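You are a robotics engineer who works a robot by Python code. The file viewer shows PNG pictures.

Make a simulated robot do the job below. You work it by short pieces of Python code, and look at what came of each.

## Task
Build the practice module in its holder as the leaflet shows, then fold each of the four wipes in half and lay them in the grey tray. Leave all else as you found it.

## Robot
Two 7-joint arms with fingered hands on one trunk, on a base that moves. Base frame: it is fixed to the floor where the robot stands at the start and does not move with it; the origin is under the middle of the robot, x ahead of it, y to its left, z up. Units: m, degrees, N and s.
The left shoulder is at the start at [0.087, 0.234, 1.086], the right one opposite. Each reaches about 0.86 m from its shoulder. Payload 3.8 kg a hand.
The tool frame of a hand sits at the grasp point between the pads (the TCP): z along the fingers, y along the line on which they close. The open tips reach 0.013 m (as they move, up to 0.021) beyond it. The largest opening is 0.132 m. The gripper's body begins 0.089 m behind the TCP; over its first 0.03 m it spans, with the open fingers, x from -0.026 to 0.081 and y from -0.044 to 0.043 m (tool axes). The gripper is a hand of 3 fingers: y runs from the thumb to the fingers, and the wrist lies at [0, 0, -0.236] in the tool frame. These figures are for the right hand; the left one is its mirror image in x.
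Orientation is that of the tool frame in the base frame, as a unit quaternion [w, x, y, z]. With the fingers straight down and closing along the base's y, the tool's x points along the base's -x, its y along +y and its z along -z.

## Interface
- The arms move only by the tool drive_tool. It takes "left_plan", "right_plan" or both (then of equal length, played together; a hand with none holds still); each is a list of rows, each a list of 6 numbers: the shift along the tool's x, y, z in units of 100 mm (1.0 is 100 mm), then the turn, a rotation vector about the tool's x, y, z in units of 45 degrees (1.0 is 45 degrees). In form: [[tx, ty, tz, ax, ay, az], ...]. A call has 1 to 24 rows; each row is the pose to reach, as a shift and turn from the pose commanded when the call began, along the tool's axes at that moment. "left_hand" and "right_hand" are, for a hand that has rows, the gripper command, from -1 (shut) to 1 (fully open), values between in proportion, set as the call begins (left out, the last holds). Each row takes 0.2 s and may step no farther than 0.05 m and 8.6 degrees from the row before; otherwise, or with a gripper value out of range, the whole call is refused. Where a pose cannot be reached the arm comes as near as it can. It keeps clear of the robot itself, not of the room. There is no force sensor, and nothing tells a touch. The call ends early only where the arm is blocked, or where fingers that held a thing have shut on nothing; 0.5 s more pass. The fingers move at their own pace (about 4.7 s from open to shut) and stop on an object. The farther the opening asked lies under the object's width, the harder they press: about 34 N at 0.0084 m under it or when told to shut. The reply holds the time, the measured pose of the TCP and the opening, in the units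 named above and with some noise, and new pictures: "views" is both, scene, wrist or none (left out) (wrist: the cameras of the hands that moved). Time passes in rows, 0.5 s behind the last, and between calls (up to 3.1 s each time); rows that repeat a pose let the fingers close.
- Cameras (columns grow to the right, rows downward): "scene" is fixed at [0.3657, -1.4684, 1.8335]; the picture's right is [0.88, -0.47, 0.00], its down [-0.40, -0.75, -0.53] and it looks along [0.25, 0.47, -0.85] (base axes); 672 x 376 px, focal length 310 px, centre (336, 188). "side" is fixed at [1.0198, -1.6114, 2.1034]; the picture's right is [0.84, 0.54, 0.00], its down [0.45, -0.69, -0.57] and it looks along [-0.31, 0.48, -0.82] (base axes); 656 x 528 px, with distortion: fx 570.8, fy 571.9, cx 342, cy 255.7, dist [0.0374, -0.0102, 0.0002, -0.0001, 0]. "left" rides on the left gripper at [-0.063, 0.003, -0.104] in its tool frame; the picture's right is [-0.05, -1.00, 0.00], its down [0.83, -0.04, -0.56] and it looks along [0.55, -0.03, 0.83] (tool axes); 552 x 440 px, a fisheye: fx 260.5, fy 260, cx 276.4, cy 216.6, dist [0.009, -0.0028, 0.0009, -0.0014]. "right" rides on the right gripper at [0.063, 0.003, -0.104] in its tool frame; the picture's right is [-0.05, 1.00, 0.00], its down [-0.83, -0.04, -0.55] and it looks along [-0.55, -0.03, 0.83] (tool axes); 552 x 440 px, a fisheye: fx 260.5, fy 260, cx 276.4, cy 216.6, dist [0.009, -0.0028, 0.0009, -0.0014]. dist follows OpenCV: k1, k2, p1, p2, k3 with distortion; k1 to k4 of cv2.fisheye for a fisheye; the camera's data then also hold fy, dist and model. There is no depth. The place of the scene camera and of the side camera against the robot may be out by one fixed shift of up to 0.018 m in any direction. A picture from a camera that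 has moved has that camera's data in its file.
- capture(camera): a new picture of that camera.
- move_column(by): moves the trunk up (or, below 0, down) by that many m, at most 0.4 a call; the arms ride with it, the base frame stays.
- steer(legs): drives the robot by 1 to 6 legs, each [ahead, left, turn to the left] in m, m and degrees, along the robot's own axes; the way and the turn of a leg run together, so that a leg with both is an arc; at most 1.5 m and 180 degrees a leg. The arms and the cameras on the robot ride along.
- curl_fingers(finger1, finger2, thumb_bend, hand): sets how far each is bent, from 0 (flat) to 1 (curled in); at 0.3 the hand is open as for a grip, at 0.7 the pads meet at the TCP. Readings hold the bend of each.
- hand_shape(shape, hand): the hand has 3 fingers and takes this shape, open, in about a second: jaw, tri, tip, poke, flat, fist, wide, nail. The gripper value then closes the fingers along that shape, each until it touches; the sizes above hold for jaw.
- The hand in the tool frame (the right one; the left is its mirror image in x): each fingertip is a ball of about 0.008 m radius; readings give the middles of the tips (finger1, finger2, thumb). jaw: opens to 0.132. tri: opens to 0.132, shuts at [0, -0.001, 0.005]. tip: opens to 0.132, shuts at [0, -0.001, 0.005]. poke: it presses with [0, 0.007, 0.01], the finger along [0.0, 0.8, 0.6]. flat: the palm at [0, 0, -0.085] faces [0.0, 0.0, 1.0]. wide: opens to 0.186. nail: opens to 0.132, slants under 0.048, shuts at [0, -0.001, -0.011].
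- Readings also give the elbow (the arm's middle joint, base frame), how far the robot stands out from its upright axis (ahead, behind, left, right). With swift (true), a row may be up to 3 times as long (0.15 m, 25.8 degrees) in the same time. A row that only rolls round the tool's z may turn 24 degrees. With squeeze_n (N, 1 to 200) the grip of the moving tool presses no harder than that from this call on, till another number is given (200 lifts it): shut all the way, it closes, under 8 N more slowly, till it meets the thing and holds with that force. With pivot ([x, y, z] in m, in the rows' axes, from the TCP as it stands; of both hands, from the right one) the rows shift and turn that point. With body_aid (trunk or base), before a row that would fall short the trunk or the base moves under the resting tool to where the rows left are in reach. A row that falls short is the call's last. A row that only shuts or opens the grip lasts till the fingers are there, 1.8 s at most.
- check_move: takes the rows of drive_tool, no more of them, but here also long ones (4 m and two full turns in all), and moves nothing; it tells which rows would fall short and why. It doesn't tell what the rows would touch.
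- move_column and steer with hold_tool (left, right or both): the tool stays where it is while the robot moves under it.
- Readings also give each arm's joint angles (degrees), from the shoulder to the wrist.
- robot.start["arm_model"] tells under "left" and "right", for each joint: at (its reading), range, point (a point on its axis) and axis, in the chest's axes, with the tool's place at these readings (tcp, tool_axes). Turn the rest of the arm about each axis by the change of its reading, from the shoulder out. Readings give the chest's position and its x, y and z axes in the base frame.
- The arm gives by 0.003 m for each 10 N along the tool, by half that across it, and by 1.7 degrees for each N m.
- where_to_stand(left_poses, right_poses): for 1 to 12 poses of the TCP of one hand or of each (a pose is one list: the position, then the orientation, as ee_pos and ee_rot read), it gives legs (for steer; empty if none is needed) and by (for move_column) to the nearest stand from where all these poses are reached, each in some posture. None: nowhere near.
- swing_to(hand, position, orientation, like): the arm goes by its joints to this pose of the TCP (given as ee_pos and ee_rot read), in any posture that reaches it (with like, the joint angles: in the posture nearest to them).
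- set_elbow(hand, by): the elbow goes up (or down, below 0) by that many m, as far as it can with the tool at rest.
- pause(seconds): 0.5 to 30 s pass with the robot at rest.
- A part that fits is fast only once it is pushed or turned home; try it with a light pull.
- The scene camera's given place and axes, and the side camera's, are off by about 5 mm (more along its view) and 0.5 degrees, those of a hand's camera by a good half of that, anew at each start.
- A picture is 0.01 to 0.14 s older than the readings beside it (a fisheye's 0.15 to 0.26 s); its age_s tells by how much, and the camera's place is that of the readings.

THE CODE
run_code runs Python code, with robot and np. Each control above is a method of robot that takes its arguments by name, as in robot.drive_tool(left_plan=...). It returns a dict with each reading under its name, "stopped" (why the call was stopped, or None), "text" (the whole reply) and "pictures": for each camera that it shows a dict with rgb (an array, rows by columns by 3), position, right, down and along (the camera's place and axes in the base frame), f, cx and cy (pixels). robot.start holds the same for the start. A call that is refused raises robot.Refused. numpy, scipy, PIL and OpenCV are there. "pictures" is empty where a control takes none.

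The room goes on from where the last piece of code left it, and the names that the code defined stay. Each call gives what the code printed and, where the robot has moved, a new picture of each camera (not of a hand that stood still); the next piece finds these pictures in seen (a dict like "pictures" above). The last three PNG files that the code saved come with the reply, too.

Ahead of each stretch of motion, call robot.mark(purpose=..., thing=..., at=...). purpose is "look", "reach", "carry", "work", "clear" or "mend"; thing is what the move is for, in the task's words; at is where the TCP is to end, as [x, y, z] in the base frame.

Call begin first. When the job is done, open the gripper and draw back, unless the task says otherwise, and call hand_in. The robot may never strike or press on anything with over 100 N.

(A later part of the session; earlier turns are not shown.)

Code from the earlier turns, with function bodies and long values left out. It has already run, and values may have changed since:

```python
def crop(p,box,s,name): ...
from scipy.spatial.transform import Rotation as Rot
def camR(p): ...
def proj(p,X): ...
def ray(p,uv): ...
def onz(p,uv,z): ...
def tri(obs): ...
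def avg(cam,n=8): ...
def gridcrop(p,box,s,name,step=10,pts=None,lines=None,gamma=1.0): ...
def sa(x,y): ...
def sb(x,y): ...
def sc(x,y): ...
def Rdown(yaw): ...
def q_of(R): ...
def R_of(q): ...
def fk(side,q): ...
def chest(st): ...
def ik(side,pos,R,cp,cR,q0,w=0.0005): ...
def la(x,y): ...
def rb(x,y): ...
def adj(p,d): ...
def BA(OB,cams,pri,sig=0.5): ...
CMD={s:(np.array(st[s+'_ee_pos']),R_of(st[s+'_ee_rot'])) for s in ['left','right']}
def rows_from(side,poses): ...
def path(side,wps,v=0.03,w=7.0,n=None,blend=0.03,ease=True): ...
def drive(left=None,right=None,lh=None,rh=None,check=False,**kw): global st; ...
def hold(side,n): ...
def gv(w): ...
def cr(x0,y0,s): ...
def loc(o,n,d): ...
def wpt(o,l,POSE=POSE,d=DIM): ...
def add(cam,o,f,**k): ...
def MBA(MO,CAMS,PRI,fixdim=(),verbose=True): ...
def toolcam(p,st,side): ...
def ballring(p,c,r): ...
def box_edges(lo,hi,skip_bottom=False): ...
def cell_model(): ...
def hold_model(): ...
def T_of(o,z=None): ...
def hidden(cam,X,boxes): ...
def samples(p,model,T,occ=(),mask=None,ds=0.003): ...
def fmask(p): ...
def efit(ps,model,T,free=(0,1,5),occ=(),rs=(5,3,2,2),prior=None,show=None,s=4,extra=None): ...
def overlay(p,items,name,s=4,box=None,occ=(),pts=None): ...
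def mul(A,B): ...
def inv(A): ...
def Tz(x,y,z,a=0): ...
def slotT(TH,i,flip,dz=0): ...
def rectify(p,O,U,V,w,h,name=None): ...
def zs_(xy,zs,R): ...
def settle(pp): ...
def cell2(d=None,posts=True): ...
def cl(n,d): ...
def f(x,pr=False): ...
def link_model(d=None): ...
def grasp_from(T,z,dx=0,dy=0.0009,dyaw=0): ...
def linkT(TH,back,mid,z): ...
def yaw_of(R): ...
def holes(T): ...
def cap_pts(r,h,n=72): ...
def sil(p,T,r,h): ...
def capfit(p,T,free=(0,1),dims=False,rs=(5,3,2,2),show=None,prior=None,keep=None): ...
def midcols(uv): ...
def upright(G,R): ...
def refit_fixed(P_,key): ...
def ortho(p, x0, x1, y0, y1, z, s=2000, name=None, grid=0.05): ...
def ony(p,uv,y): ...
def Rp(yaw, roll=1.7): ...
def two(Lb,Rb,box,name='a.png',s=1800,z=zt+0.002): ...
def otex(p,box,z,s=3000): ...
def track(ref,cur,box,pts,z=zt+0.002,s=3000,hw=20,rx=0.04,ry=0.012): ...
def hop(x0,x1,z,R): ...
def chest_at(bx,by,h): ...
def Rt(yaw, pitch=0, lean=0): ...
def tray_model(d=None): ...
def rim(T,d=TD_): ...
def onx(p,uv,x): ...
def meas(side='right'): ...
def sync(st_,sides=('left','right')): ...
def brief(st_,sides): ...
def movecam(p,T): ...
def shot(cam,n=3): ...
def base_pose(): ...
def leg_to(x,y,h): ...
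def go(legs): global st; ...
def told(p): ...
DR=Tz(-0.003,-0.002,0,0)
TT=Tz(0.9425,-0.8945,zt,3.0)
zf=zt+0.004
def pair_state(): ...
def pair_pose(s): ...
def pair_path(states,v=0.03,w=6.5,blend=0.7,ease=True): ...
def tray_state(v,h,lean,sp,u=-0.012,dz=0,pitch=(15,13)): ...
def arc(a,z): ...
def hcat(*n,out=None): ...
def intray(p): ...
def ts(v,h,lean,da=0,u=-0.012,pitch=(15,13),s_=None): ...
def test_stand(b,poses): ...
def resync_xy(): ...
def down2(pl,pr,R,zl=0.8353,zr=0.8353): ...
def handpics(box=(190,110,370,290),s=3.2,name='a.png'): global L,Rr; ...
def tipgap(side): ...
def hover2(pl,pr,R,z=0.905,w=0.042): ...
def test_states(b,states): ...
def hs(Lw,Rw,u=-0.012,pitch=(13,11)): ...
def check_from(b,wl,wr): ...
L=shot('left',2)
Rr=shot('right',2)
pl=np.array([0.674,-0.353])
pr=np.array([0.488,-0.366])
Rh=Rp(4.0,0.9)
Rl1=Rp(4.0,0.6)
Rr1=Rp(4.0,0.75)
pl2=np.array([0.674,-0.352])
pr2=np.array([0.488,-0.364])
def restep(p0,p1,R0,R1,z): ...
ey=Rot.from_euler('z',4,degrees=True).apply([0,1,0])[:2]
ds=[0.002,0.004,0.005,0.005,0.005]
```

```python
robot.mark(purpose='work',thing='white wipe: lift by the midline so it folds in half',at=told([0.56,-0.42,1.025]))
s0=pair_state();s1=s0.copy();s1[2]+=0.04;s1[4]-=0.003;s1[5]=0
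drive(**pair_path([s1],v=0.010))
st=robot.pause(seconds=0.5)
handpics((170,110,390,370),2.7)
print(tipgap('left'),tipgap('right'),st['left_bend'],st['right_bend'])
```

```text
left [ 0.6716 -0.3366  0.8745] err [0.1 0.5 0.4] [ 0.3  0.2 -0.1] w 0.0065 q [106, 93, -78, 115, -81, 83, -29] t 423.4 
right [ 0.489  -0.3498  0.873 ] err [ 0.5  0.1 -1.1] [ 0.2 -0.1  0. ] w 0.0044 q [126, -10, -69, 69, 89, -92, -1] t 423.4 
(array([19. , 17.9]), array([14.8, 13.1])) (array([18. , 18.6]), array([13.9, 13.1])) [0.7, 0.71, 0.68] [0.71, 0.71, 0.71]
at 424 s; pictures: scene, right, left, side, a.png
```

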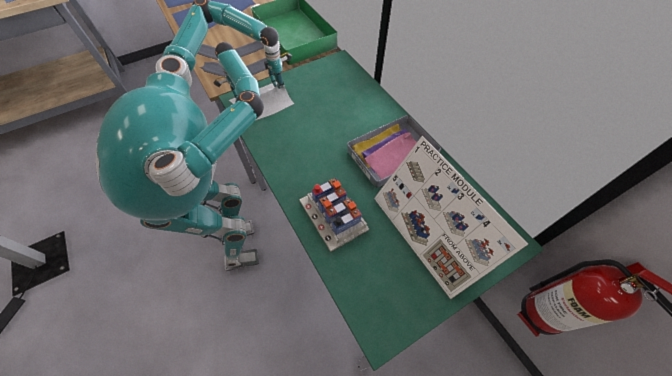

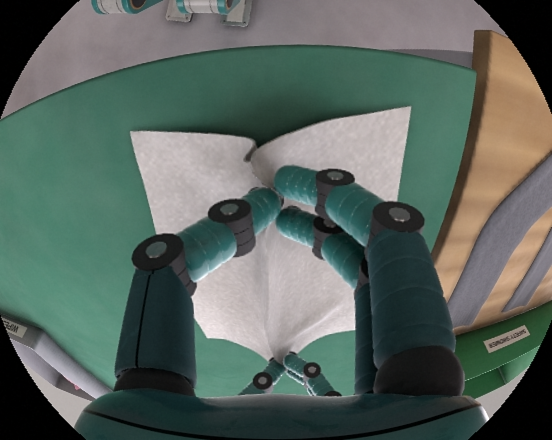

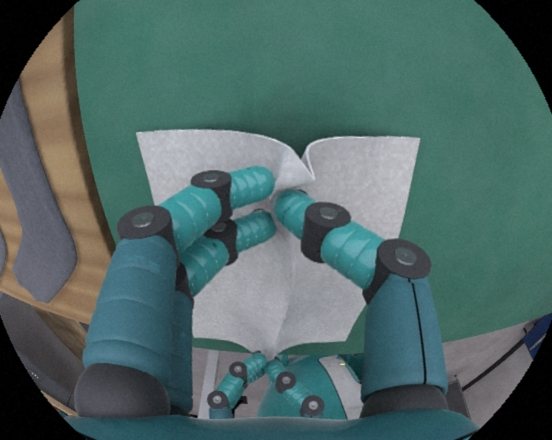

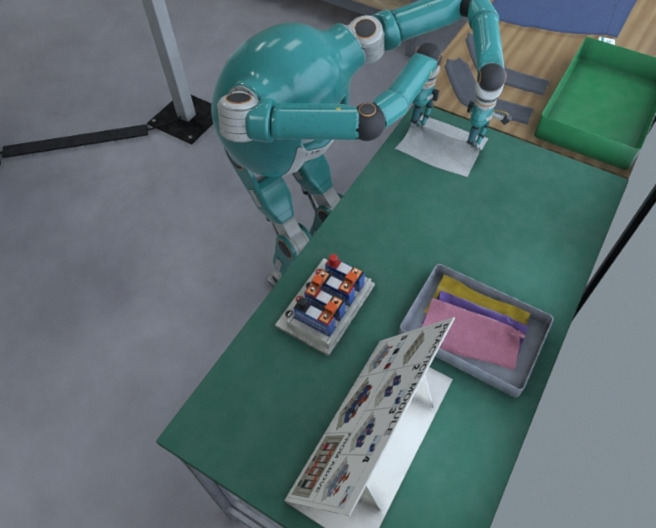

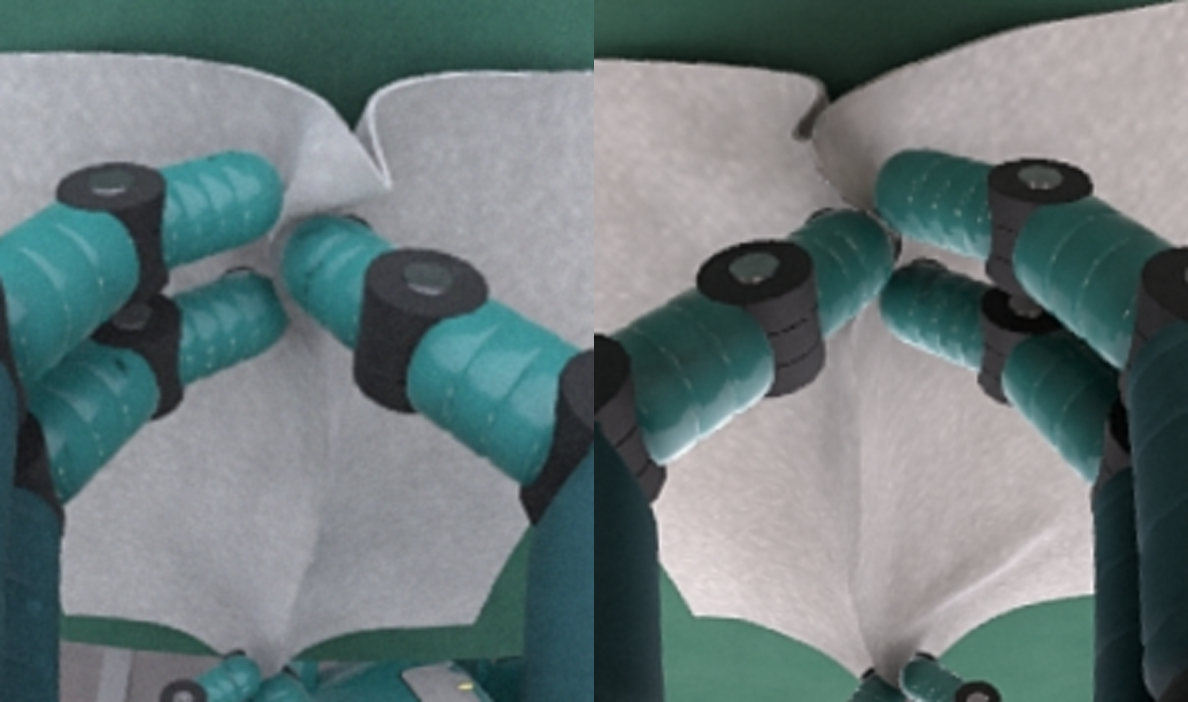

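```python
s0=pair_state();sp=s0[4]-0.002
s1=np.r_[s0[0]+0.005,s0[1]-0.003,0.965,4,sp,0,4,0,0,4,0,0]
s2=np.r_[s0[0]+0.07,s0[1]-0.05,1.01,3.5,sp,0,3.5,3,1,3.5,3,1]
s3=np.r_[s0[0]+0.17,s0[1]-0.13,1.028,3,sp,0,3,7,3,3,6,3]
PP=pair_path([s1,s2,s3],v=0.018);print(len(PP['left']))
drive(left=PP['left'][:24],right=PP['right'][:24],check=True)
drive(**PP)
st=robot.pause(seconds=0.5)
print(tipgap('left'),tipgap('right'))
handpics((170,60,390,280),2.7)
D=shot('side',1);gridcrop(D,(420,110,560,230),7,'b.png',20)
```

```text
19
every row is in reach
left fingertips at the last pose, as now bent (base frame): [[0.857, -0.458, 1.024], [0.833, -0.461, 1.023], [0.845, -0.474, 1.026]]
right fingertips at the last pose, as now bent (base frame): [[0.65, -0.47, 1.021], [0.674, -0.469, 1.023], [0.663, -0.484, 1.025]]
left [ 0.8419 -0.468   1.0272] err [ 1.3  0.8 -0.8] [ 0.2 -0.   0.3] w 0.0065 q [126, 58, -75, 62, -82, 98, -43] t 428.2 
right [ 0.6594 -0.4791  1.0264] err [-0.  -0.8 -1.6] [0.1 0.  0. ] w 0.0042 q [137, 7, -63, 52, 91, -105, -28] t 428.2 
(array([19. , 17.9]), array([14.8, 13.1])) (array([18. , 18.6]), array([13.9, 13.1]))
at 429 s; pictures: scene, right, left, side, a.png, b.png
```

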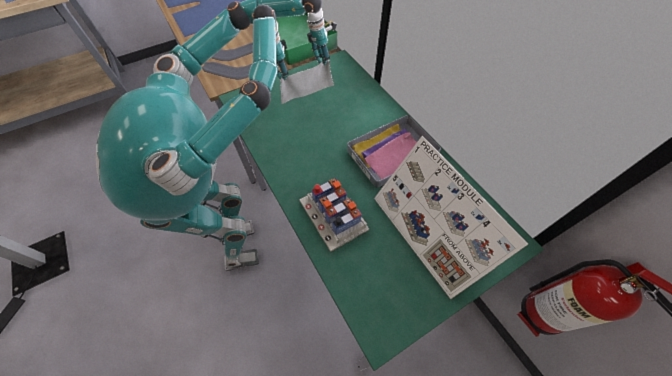

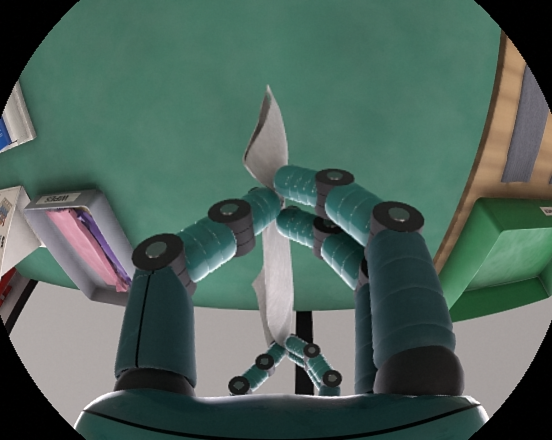

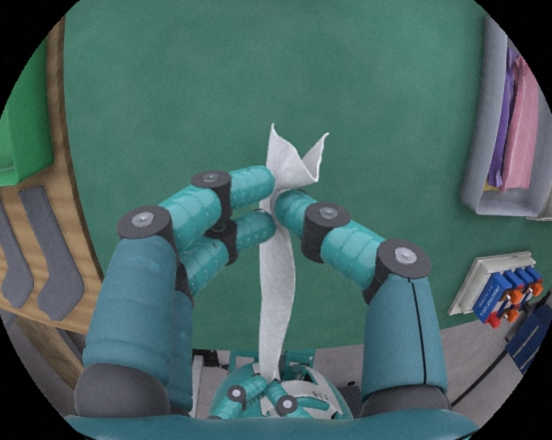

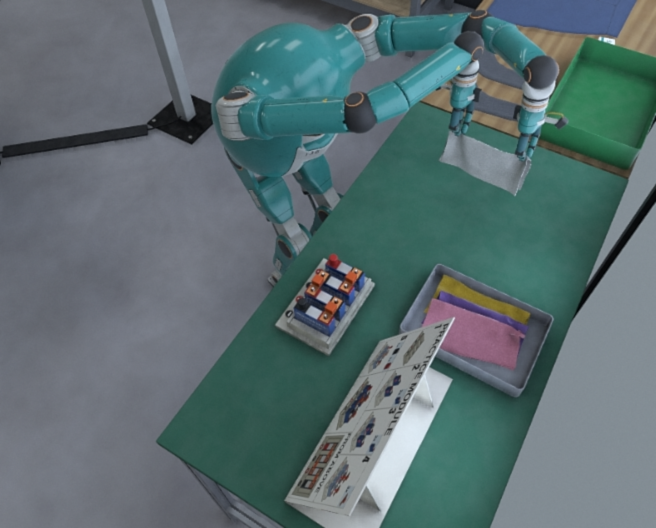

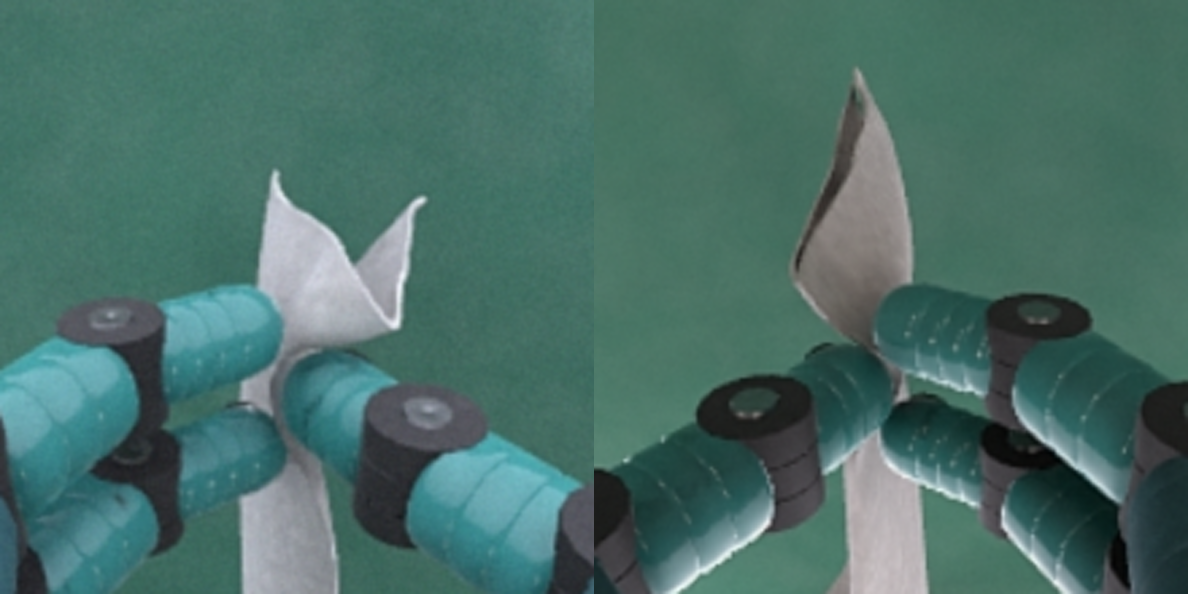

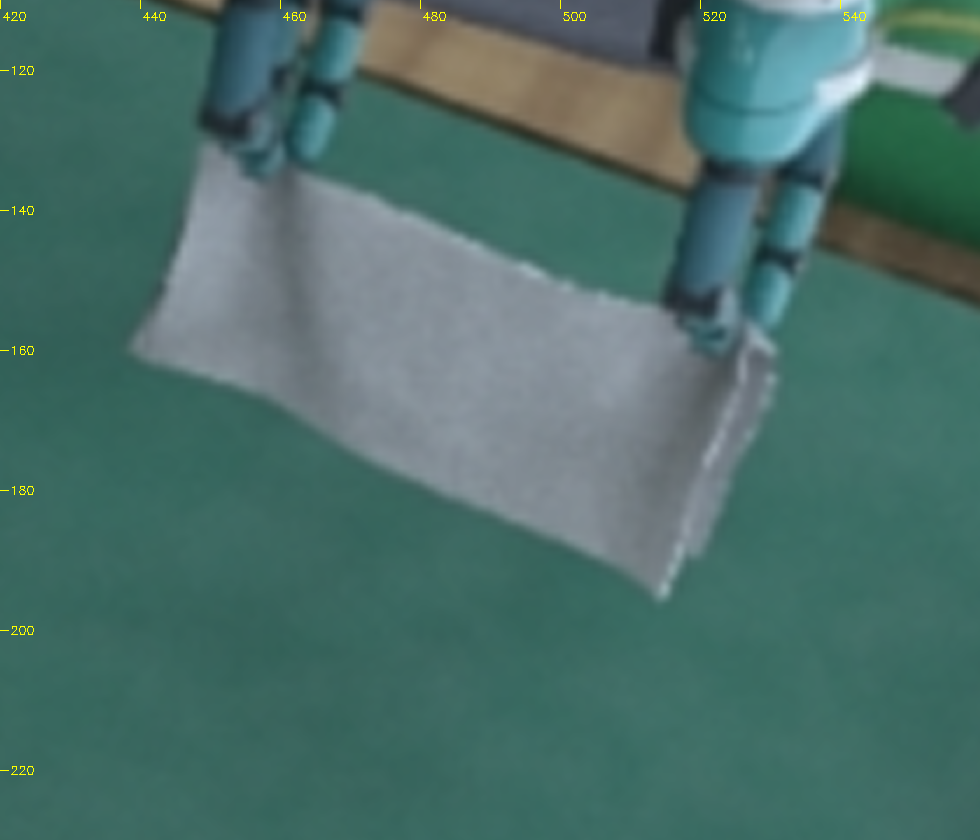

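```python
robot.mark(purpose='carry',thing='folded white wipe to the grey tray',at=told(pair_pose(tray_state(-0.06,0.16,12,sp))[1][0]))
go([leg_to(0.258,-0.912,-11.2)])
st=robot.pause(seconds=0.5);resync_xy();print(base_pose()[0],tipgap('left'),tipgap('right'))
L=shot('left',2);Rr=shot('right',2)
T1=efit([L,Rr],tray_model(),TT,rs=(10,7,5,3,2,2))
gridcrop(L,(0,0,552,440),1.6,'a.png',0,lines=rim(T1))
gridcrop(Rr,(0,0,552,440),1.6,'b.png',0,lines=rim(T1))
```

```text
base [ 0.2554 -0.9158  0.    ] -11.100000000000001 stopped None
left [ 0.9442 -0.8147  1.027 ] err [ 5.4 -3.4 -1. ] [ 0.1 -0.   0.2] w 0.0065 q [126, 58, -75, 62, -82, 98, -43] t 433.0 
right [ 0.7613 -0.8261  1.0262] err [ 3.5 -4.  -1.8] [ 0.1  0.  -0.1] w 0.0042 q [137, 7, -63, 52, 91, -105, -28] t 433.0 
xy resync [ 4.3 -3.9  0. ]
[ 0.2554 -0.9159  0.    ] (array([19. , 17.9]), array([14.8, 13.1])) (array([18. , 18.6]), array([13.9, 13.1]))
fit [ 0.9435 -0.8909  0.8223] ypr [2.87 0.   0.  ] d mm [1.  3.6 0. ] n 300 med px 0.28
at 434 s; pictures: scene, right, left, side, a.png, b.png
```

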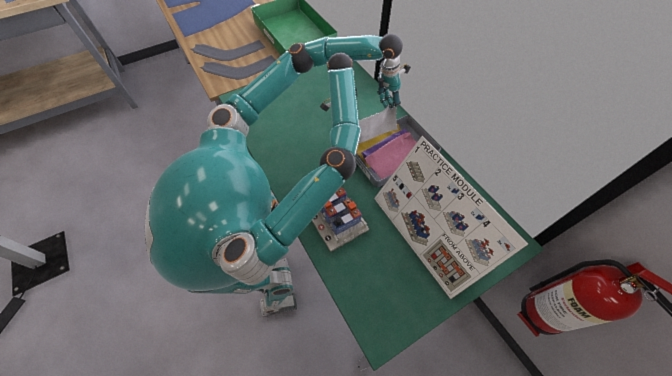

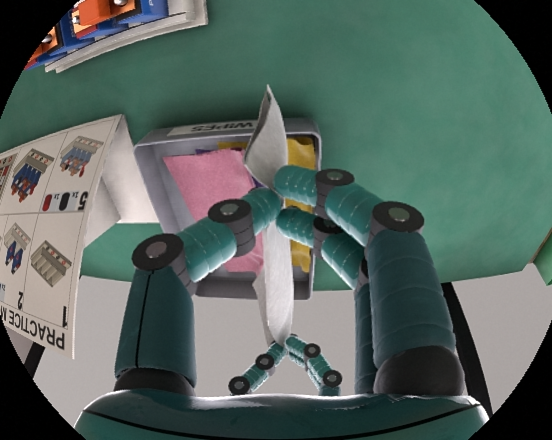

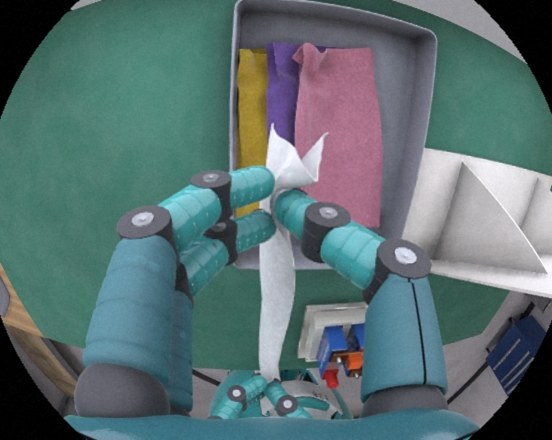

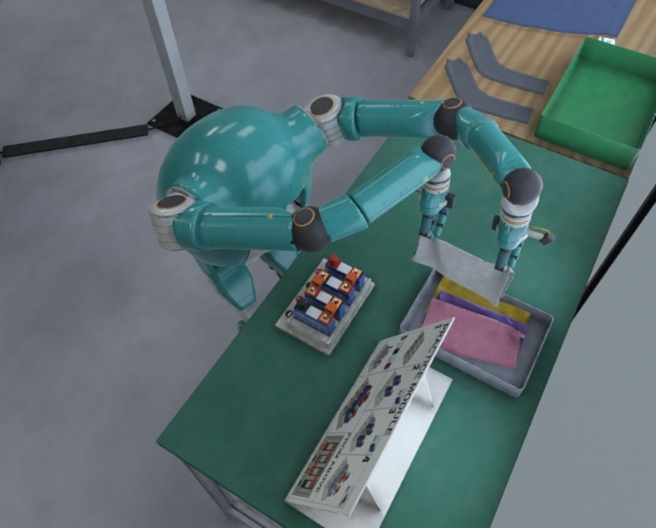

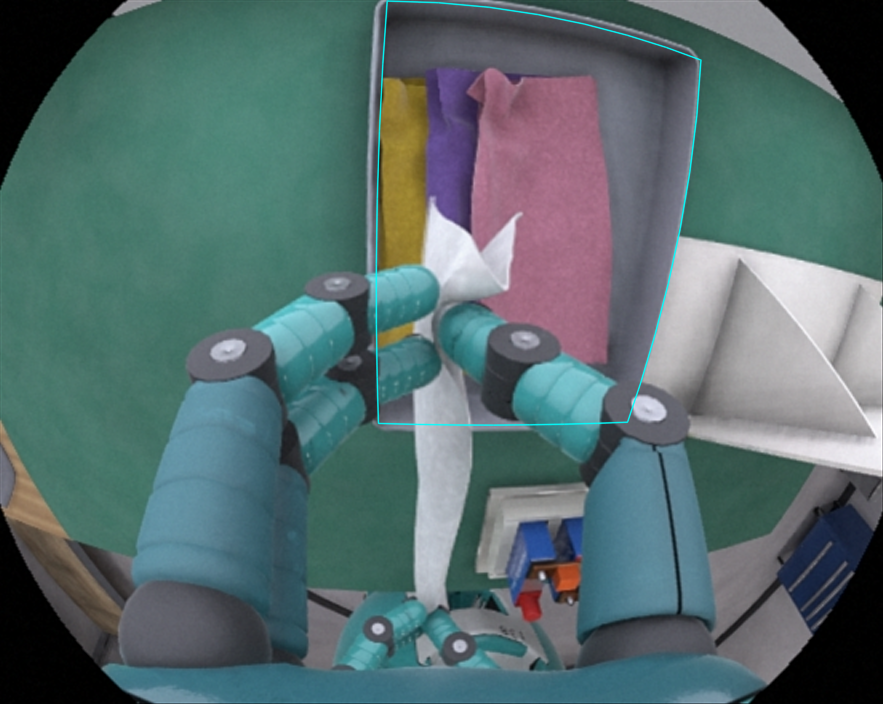

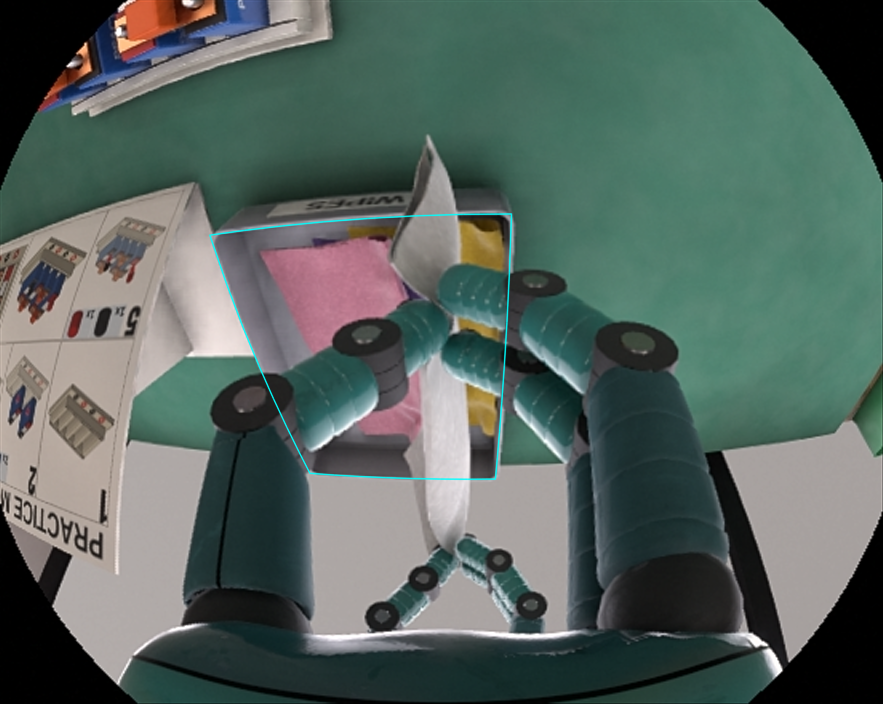

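```python
TT0=TT;TT=(T1[0],TT[1])
s1=hs((-0.025,0.20,9),(-0.025,0.20,9),u=-0.016,pitch=(13,11));s2=hs((-0.060,0.168,11),(-0.060,0.172,11),u=-0.008,pitch=(14,12))
PP=pair_path([s1,s2],v=0.02);drive(**PP,check=True)
drive(**PP)
st=robot.pause(seconds=0.5)
print(tipgap('left'),tipgap('right'))
handpics((170,40,420,260),2.4)
D=shot('side',2);gridcrop(D,(390,250,570,410),5.5,'b.png',20)
S=shot('scene',2);gridcrop(S,(365,110,455,200),10,'c.png',10)
```

```text
left hand would fall short: row 9, 10, 11 (row 9: the arm is stretched; short by 0.011 m and 0.0 degrees; no clear posture reaches the last pose from here; it does with the base 0.1 m ahead and 0.0 to the left; it does with the tool turned by [-10.0, -11.0, -1.0] degrees about the base axes; with body_aid the robot looks for a place from which the rows are in reach)
left fingertips at the last pose, as now bent (base frame): [[1.046, -0.936, 0.991], [1.022, -0.939, 0.986], [1.034, -0.952, 0.993]]
right fingertips at the last pose, as now bent (base frame): [[0.839, -0.949, 0.989], [0.862, -0.948, 0.994], [0.85, -0.962, 0.996]]
left [ 1.0213 -0.9224  1.0138] err [-7.9 24.1 19.5] [1.2 0.6 0.5] w 0.0065 q [129, 30, -75, 16, -86, 88, -61] t 436.8 
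right [ 0.8422 -0.9405  1.0096] err [-5.9 15.5 11.3] [1.1 0.3 0.2] w 0.0042 q [132, 17, -68, 55, 82, -103, -38] t 436.8 
(array([19. , 17.9]), array([14.8, 13.1])) (array([18. , 18.6]), array([13.9, 13.1]))
at 438 s; pictures: scene, right, left, side, a.png, b.png, c.png
```

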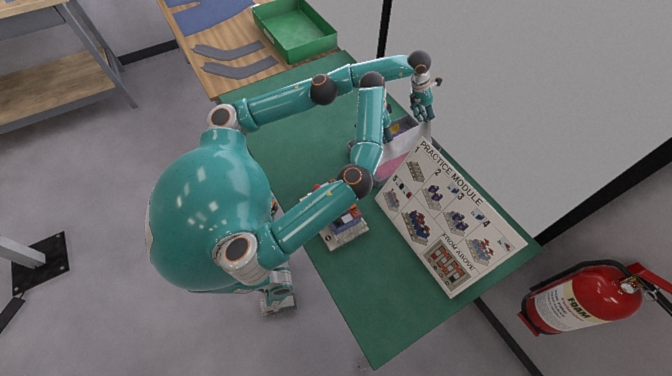

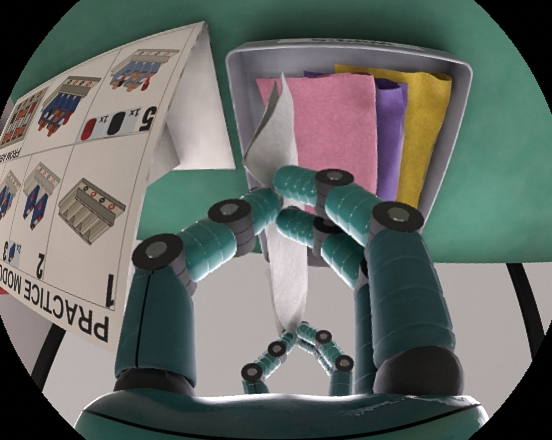

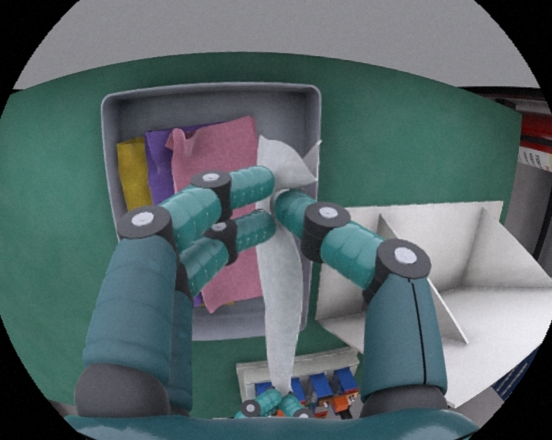

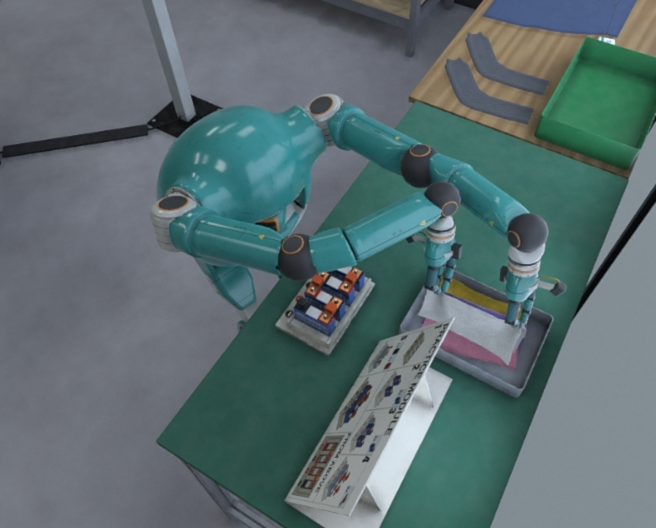

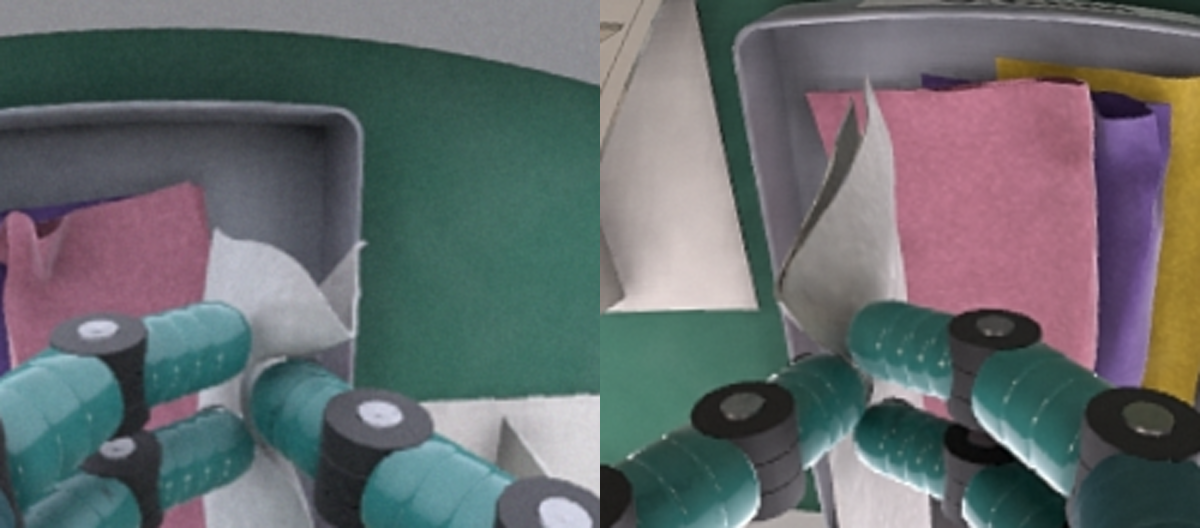

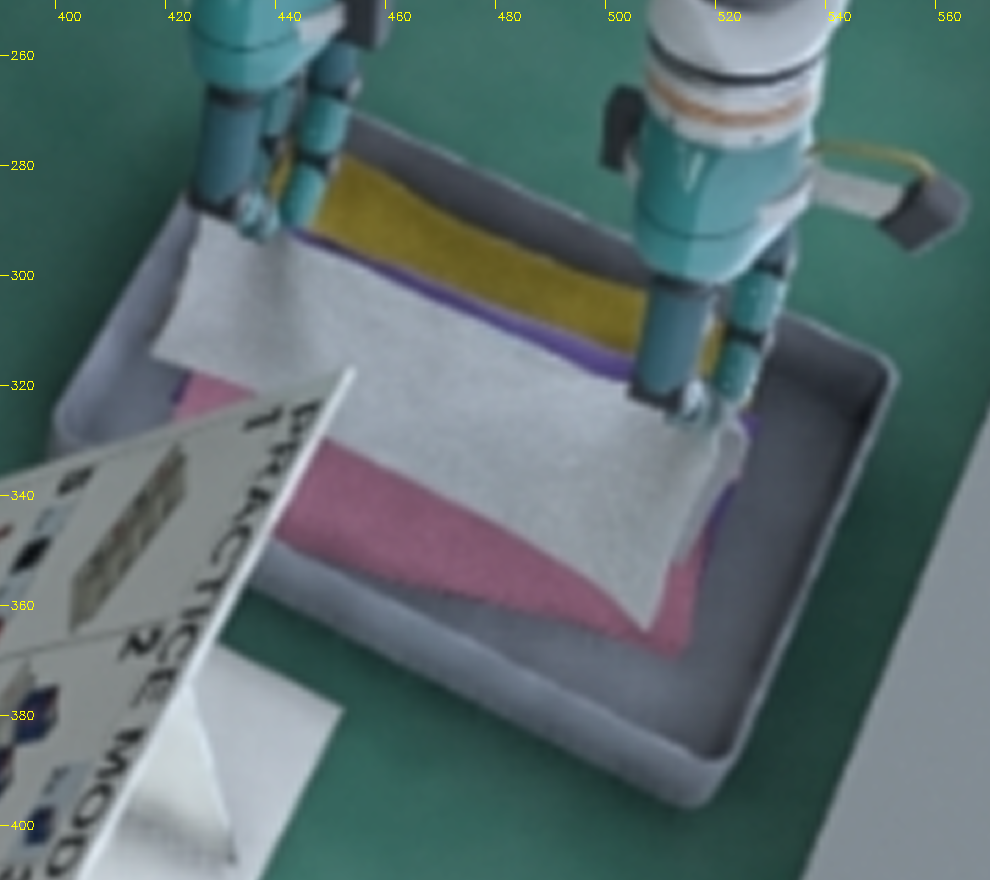

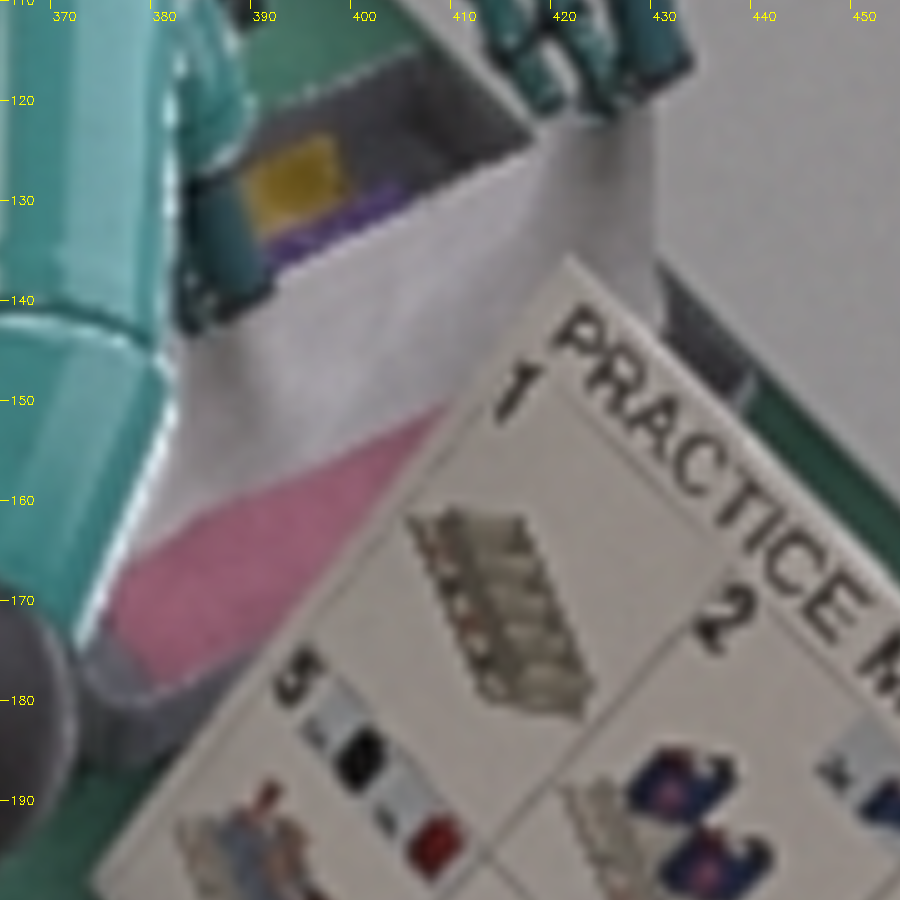

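```python
print(robot.check_move(left_plan=[[0]*6],right_plan=[[0]*6])['text'])
for s in CMD:
    p=np.array(st[s+'_ee_pos']);R=R_of(st[s+'_ee_rot']);print(s,'meas tips',np.round(p+R.apply(st[s+'_fingertips']),4).tolist())
    for i in range(6,len(PP[s])):
        q=mul(inv(DR),PP[s][i]);print('  row',i+1,np.round(q[0]+q[1].apply(st[s+'_fingertips'][2]),4))
for nm,side,obs in [('far finger','left',[(L,(260,135)),(D,(514.5,352.5))]),('far thumb','left',[(L,(321,141)),(D,(507.5,364.5))]),('near thumb','right',[(Rr,(276,81)),(D,(417.5,314.5))]),('near finger','right',[(Rr,(282,72)),(D,(417.5,314.5))])]:
    X,r=tri(obs);print(nm,np.round(X-meas(side)[0],3),'tray',np.round(intray(X)-[0,0,0.004],3),r)
for s in CMD: print(np.round(intray(meas(s)[0])-[0,0,0.004],4))
```

```text
every row is in reach
left fingertips at the last pose, as now bent (base frame): [[1.037, -0.912, 1.011], [1.013, -0.915, 1.007], [1.025, -0.928, 1.013]]
right fingertips at the last pose, as now bent (base frame): [[0.834, -0.933, 1.002], [0.858, -0.931, 1.007], [0.846, -0.945, 1.009]]
left meas tips [[1.0366, -0.9129, 1.0116], [1.0131, -0.9157, 1.0071], [1.025, -0.9279, 1.0128]]
  row 7 [ 1.0162 -0.9094  1.0249]
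  row 8 [ 1.024  -0.923   1.0194]
  row 9 [ 1.028  -0.9361  1.0082]
  row 10 [ 1.0314 -0.948   0.9973]
  row 11 [ 1.0326 -0.9523  0.9934]
right meas tips [[0.8344, -0.9321, 1.0021], [0.8581, -0.9316, 1.0073], [0.8451, -0.9448, 1.009]]
  row 7 [ 0.8344 -0.9178  1.0253]
  row 8 [ 0.8422 -0.9313  1.0204]
  row 9 [ 0.8463 -0.9443  1.0106]
  row 10 [ 0.8496 -0.9562  1.0011]
  row 11 [ 0.8509 -0.9605  0.9976]
far finger [ 0.029 -0.006 -0.121] tray [ 0.105 -0.042  0.066] [array([ 0.5, -3.1]), array([-1.1, -0.8])]
far thumb [ 0.028 -0.055 -0.097] tray [ 0.101 -0.091  0.09 ] [array([ 0.4, -2.5]), array([-0.9, -0.6])]
near thumb [-0.023 -0.02  -0.124] tray [-0.127 -0.063  0.06 ] [array([-0.2, -0.3]), array([ 0.1, -0.1])]
near finger [-0.026 -0.015 -0.135] tray [-0.13  -0.058  0.049] [array([1.1, 1.7]), array([-0.7, -0. ])]
[ 0.0763 -0.0353  0.1876]
[-0.1036 -0.0441  0.1835]
at 438 s; pictures: scene, side
```

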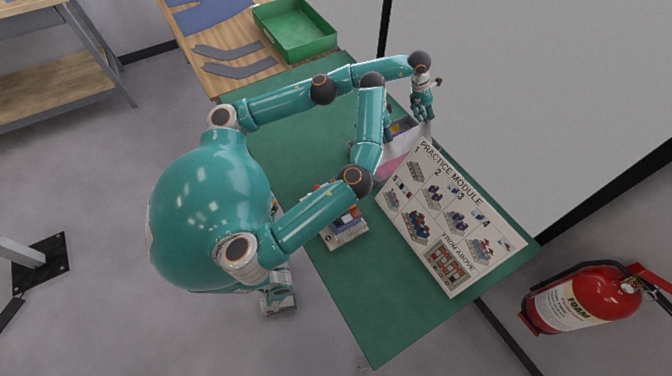

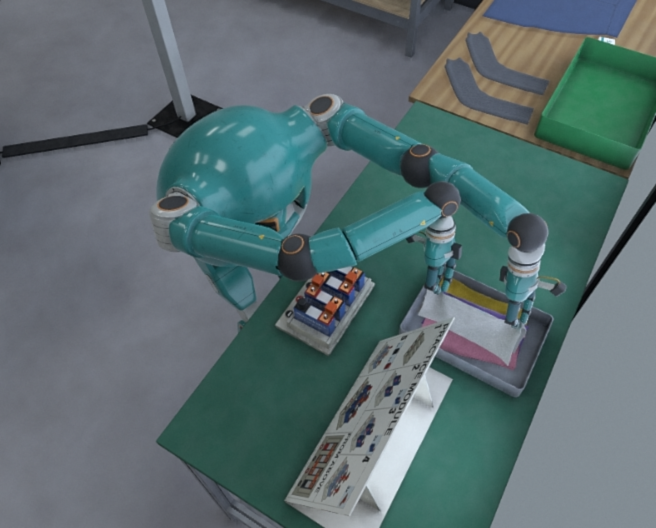

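```python
sync(st);print(np.round(pair_state(),3),sp)
sp=0.1805
kw=dict(u=-0.012,pitch=(17,13))
W=[hs((-0.048,0.172,18),(-0.058,0.172,13),**kw),hs((-0.061,0.150,21),(-0.068,0.157,14),**kw),hs((-0.062,0.128,21),(-0.066,0.139,15),**kw),hs((-0.043,0.104,21),(-0.046,0.114,16),**kw),hs((-0.012,0.074,16),(-0.017,0.080,13),**kw),hs((0.018,0.048,5),(0.012,0.048,4),**kw)]
PP=pair_path(W,v=0.015,w=4);print(len(PP['left']))
t=robot.check_move(left_plan=rows_from('left',PP['left']),right_plan=rows_from('right',PP['right']))['text'];print(t)
if t.startswith('every row'):
    robot.mark(purpose='carry',thing='folded white wipe, laid down in the grey tray',at=told(PP['right'][-1][0]))
    drive(**PP)
    st=robot.pause(seconds=0.5)
    handpics((100,60,430,300),1.8)
    D=shot('side',1);gridcrop(D,(390,250,570,410),5.5,'b.png',20)
```

```text
[ 0.932 -0.931  1.012  5.799  0.18   0.004  3.238 13.454  9.746  2.983
 11.729  9.882] 0.18138399107480607
15
every row is in reach
left fingertips at the last pose, as now bent (base frame): [[1.036, -0.857, 0.873], [1.013, -0.861, 0.867], [1.025, -0.874, 0.873]]
right fingertips at the last pose, as now bent (base frame): [[0.832, -0.877, 0.867], [0.856, -0.875, 0.872], [0.844, -0.889, 0.873]]
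left [ 1.0206 -0.8676  0.8746] err [-0.   1.2  0.3] [ 0.   0.2 -0.3] w 0.0065 q [113, 47, -79, 54, -93, 74, -42] t 441.9 
right [ 0.8407 -0.8844  0.8737] err [-0.1 -0.2 -0.6] [-0.1  0.2 -0.1] w 0.0042 q [120, 12, -73, 59, 78, -88, -33] t 441.9
at 443 s; pictures: scene, right, left, side, a.png, b.png
```

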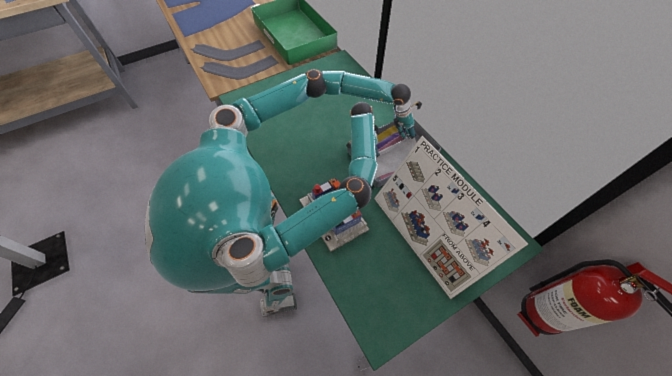

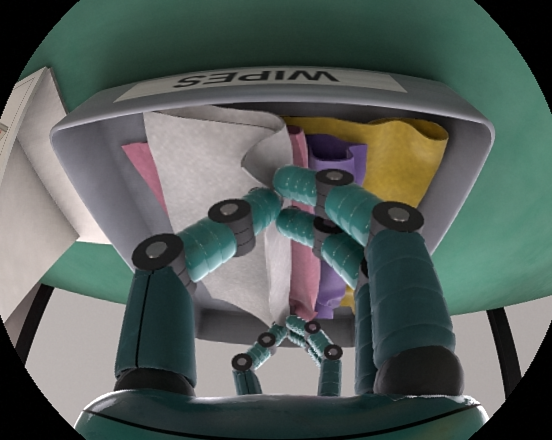

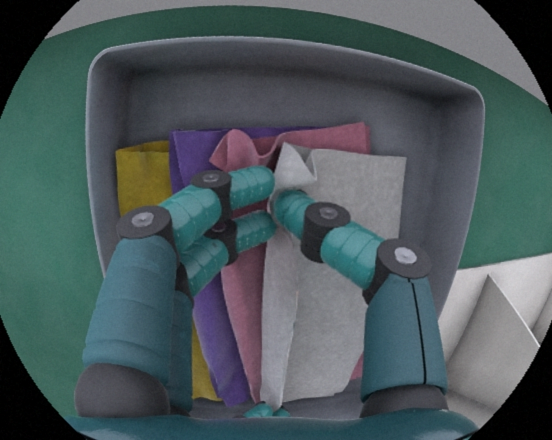

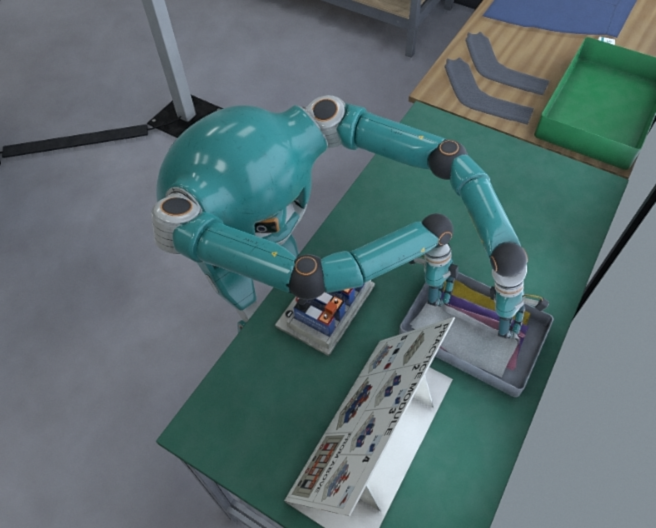

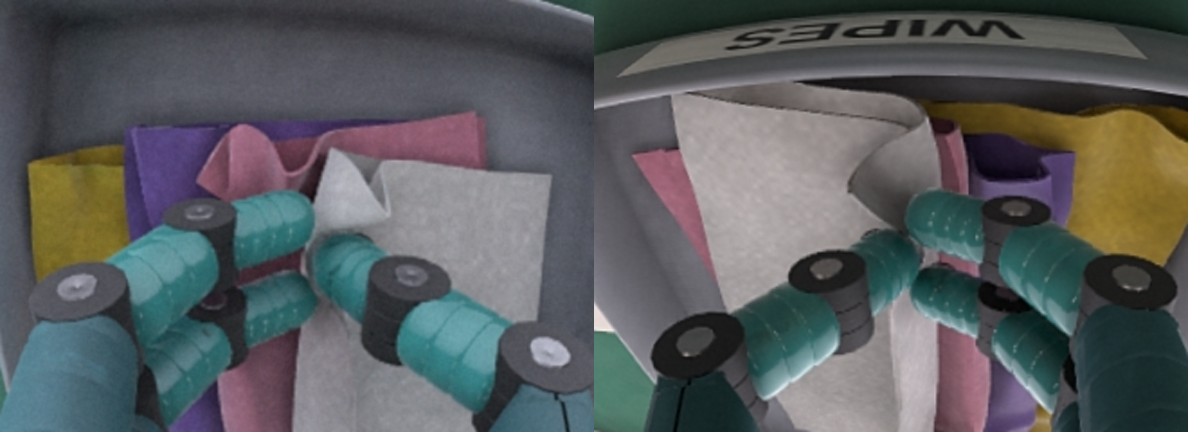

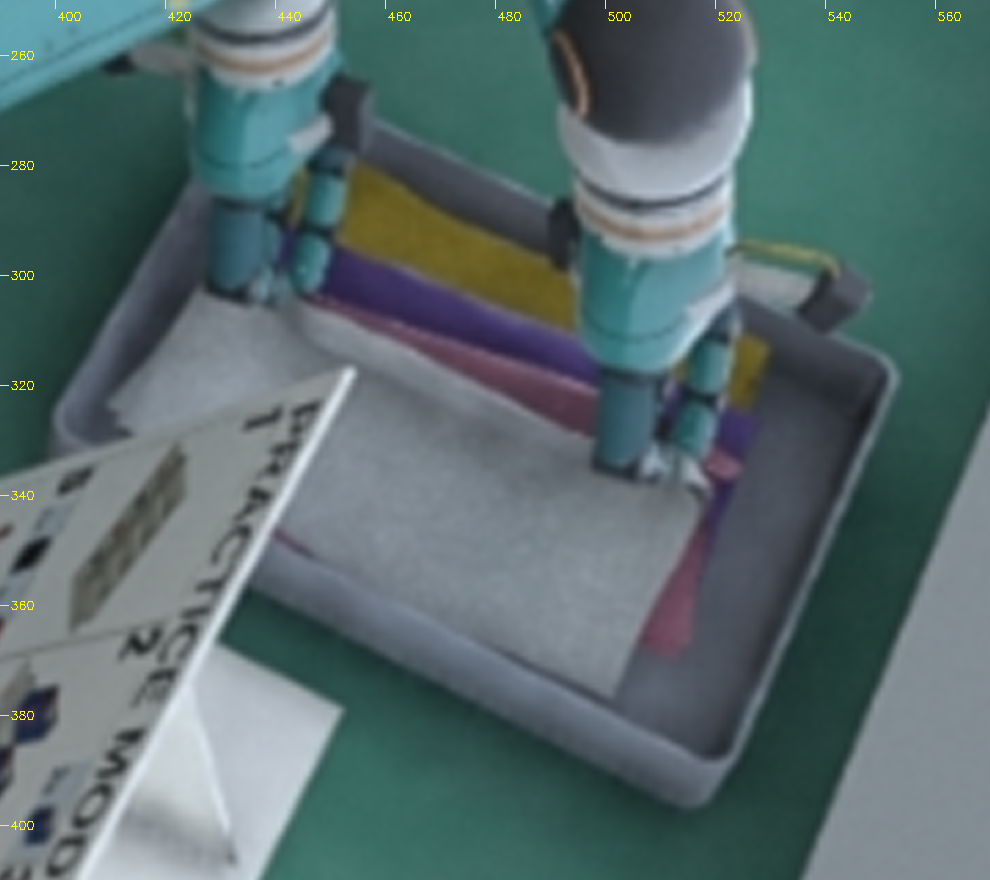

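```python
L=shot('left',3);Rr=shot('right',3);D=shot('side',4)
gridcrop(Rr,(110,85,320,215),5.5,'a.png',10,gamma=0.8)
gridcrop(D,(398,295,448,340),18,'b.png',10,gamma=0.8)
for p,uv in [(Rr,(144,112)),(L,(406,157)),(D,(409.5,323.5)),(D,(413.5,328))]: print(np.round(intray(onz(p,uv,zf+0.005)),4))
```

```text
[-0.1365 -0.0677  0.009 ]
[ 0.1045 -0.0759  0.009 ]
[-0.1414 -0.0658  0.009 ]
[-0.1273 -0.072   0.009 ]
at 444 s; pictures: a.png, b.png
```

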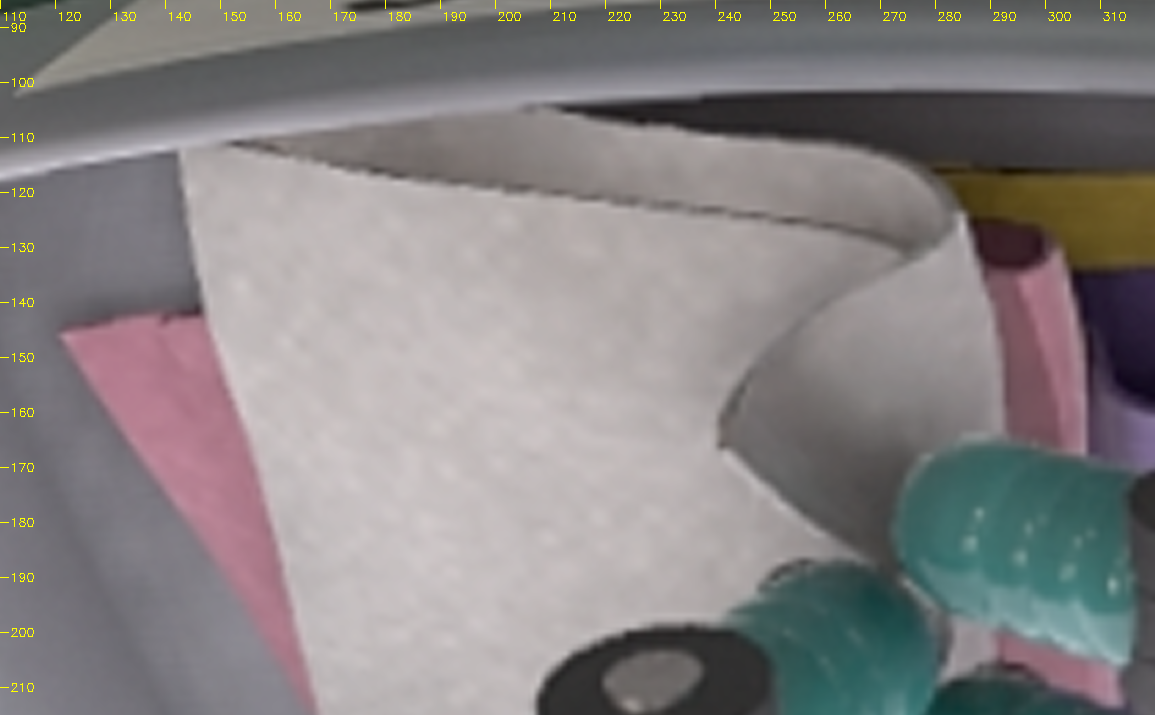

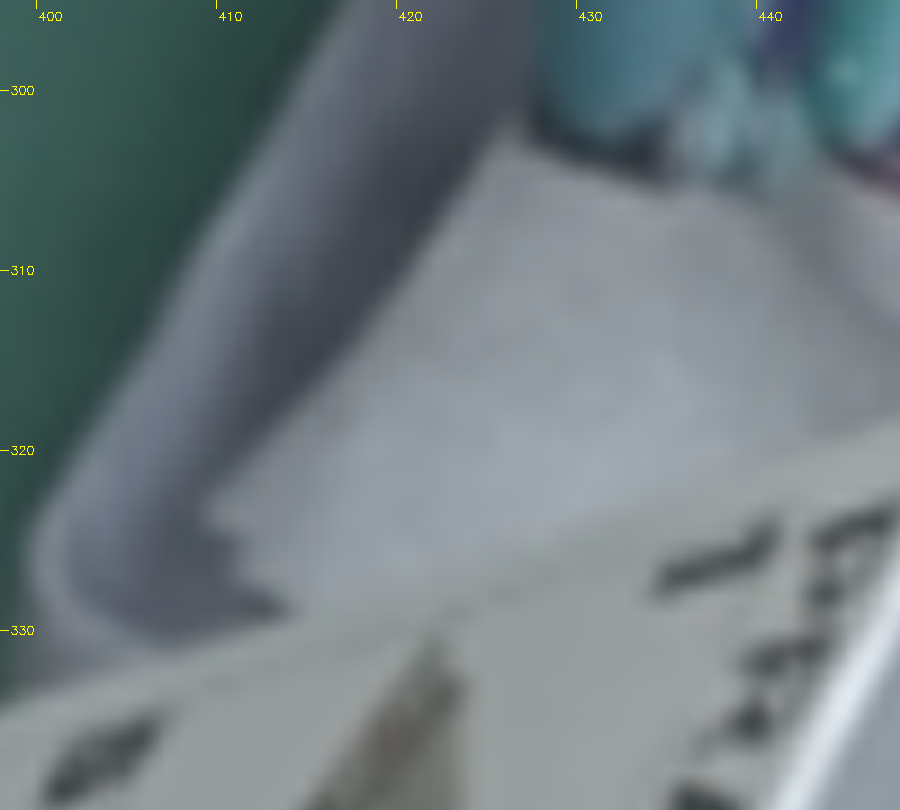

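```python
PP=pair_path([hs((0.027,0.051,-2),(0.036,0.050,-2),**kw)],v=0.008)
drive(**PP)
robot.mark(purpose='clear',thing='white wipe in the tray',at=told(pair_pose(ts(0.06,0.17,0))[1][0]))
drive(left=hold('left',3),right=hold('right',3),lh=gv(0.022),rh=gv(0.022))
PP=pair_path([hs((0.031,0.085,-2),(0.040,0.085,-2),**kw),hs((0.06,0.17,0),(0.06,0.17,0),u=-0.02,pitch=(15,13))],v=0.025)
t=robot.check_move(left_plan=rows_from('left',PP['left']),right_plan=rows_from('right',PP['right']))['text'];print(t)
drive(**PP)
st=robot.pause(seconds=0.5)
L=shot('left',2);Rr=shot('right',2);D=shot('side',2)
two(L,Rr,(0.77,1.10,-1.02,-0.76),'a.png',s=2200,z=zf+0.012)
gridcrop(D,(390,250,570,410),5.5,'b.png',20)
```

```text
left [ 1.0199 -0.8592  0.8775] err [-0.2  0.6  0.2] [-0.1 -0.   0. ] w 0.0065 q [115, 45, -82, 52, -95, 77, -45] t 445.1 
right [ 0.8393 -0.8601  0.8762] err [-0.3  0.2 -0.1] [-0.2  0.  -0.2] w 0.0042 q [120, 11, -71, 59, 78, -86, -28] t 445.1 
left [ 1.0199 -0.8592  0.8775] err [-0.2  0.6  0.2] [-0.1 -0.   0.1] w 0.021 q [115, 45, -82, 52, -95, 77, -45] t 446.5 
right [ 0.8395 -0.8609  0.8761] err [-0.1 -0.6 -0.2] [-0.3  0.  -0.1] w 0.0221 q [120, 11, -71, 59, 78, -86, -28] t 446.5 
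every row is in reach
left fingertips at the last pose, as now bent (base frame): [[1.025, -0.805, 0.995], [1.002, -0.806, 0.989], [1.016, -0.845, 0.992]]
right fingertips at the last pose, as now bent (base frame): [[0.822, -0.816, 0.988], [0.845, -0.815, 0.994], [0.835, -0.855, 0.992]]
left [ 1.0102 -0.8269  0.9964] err [-0.3  0.4  0.1] [ 0.3 -0.2 -0.1] w 0.021 q [124, 50, -78, 49, -91, 89, -49] t 448.3 
right [ 0.8303 -0.8363  0.9962] err [ 0.1  0.4 -0.1] [ 0.3  0.4 -0.3] w 0.0221 q [132, 6, -64, 46, 82, -96, -36] t 448.3
at 449 s; pictures: scene, right, left, side, a.png, b.png
```

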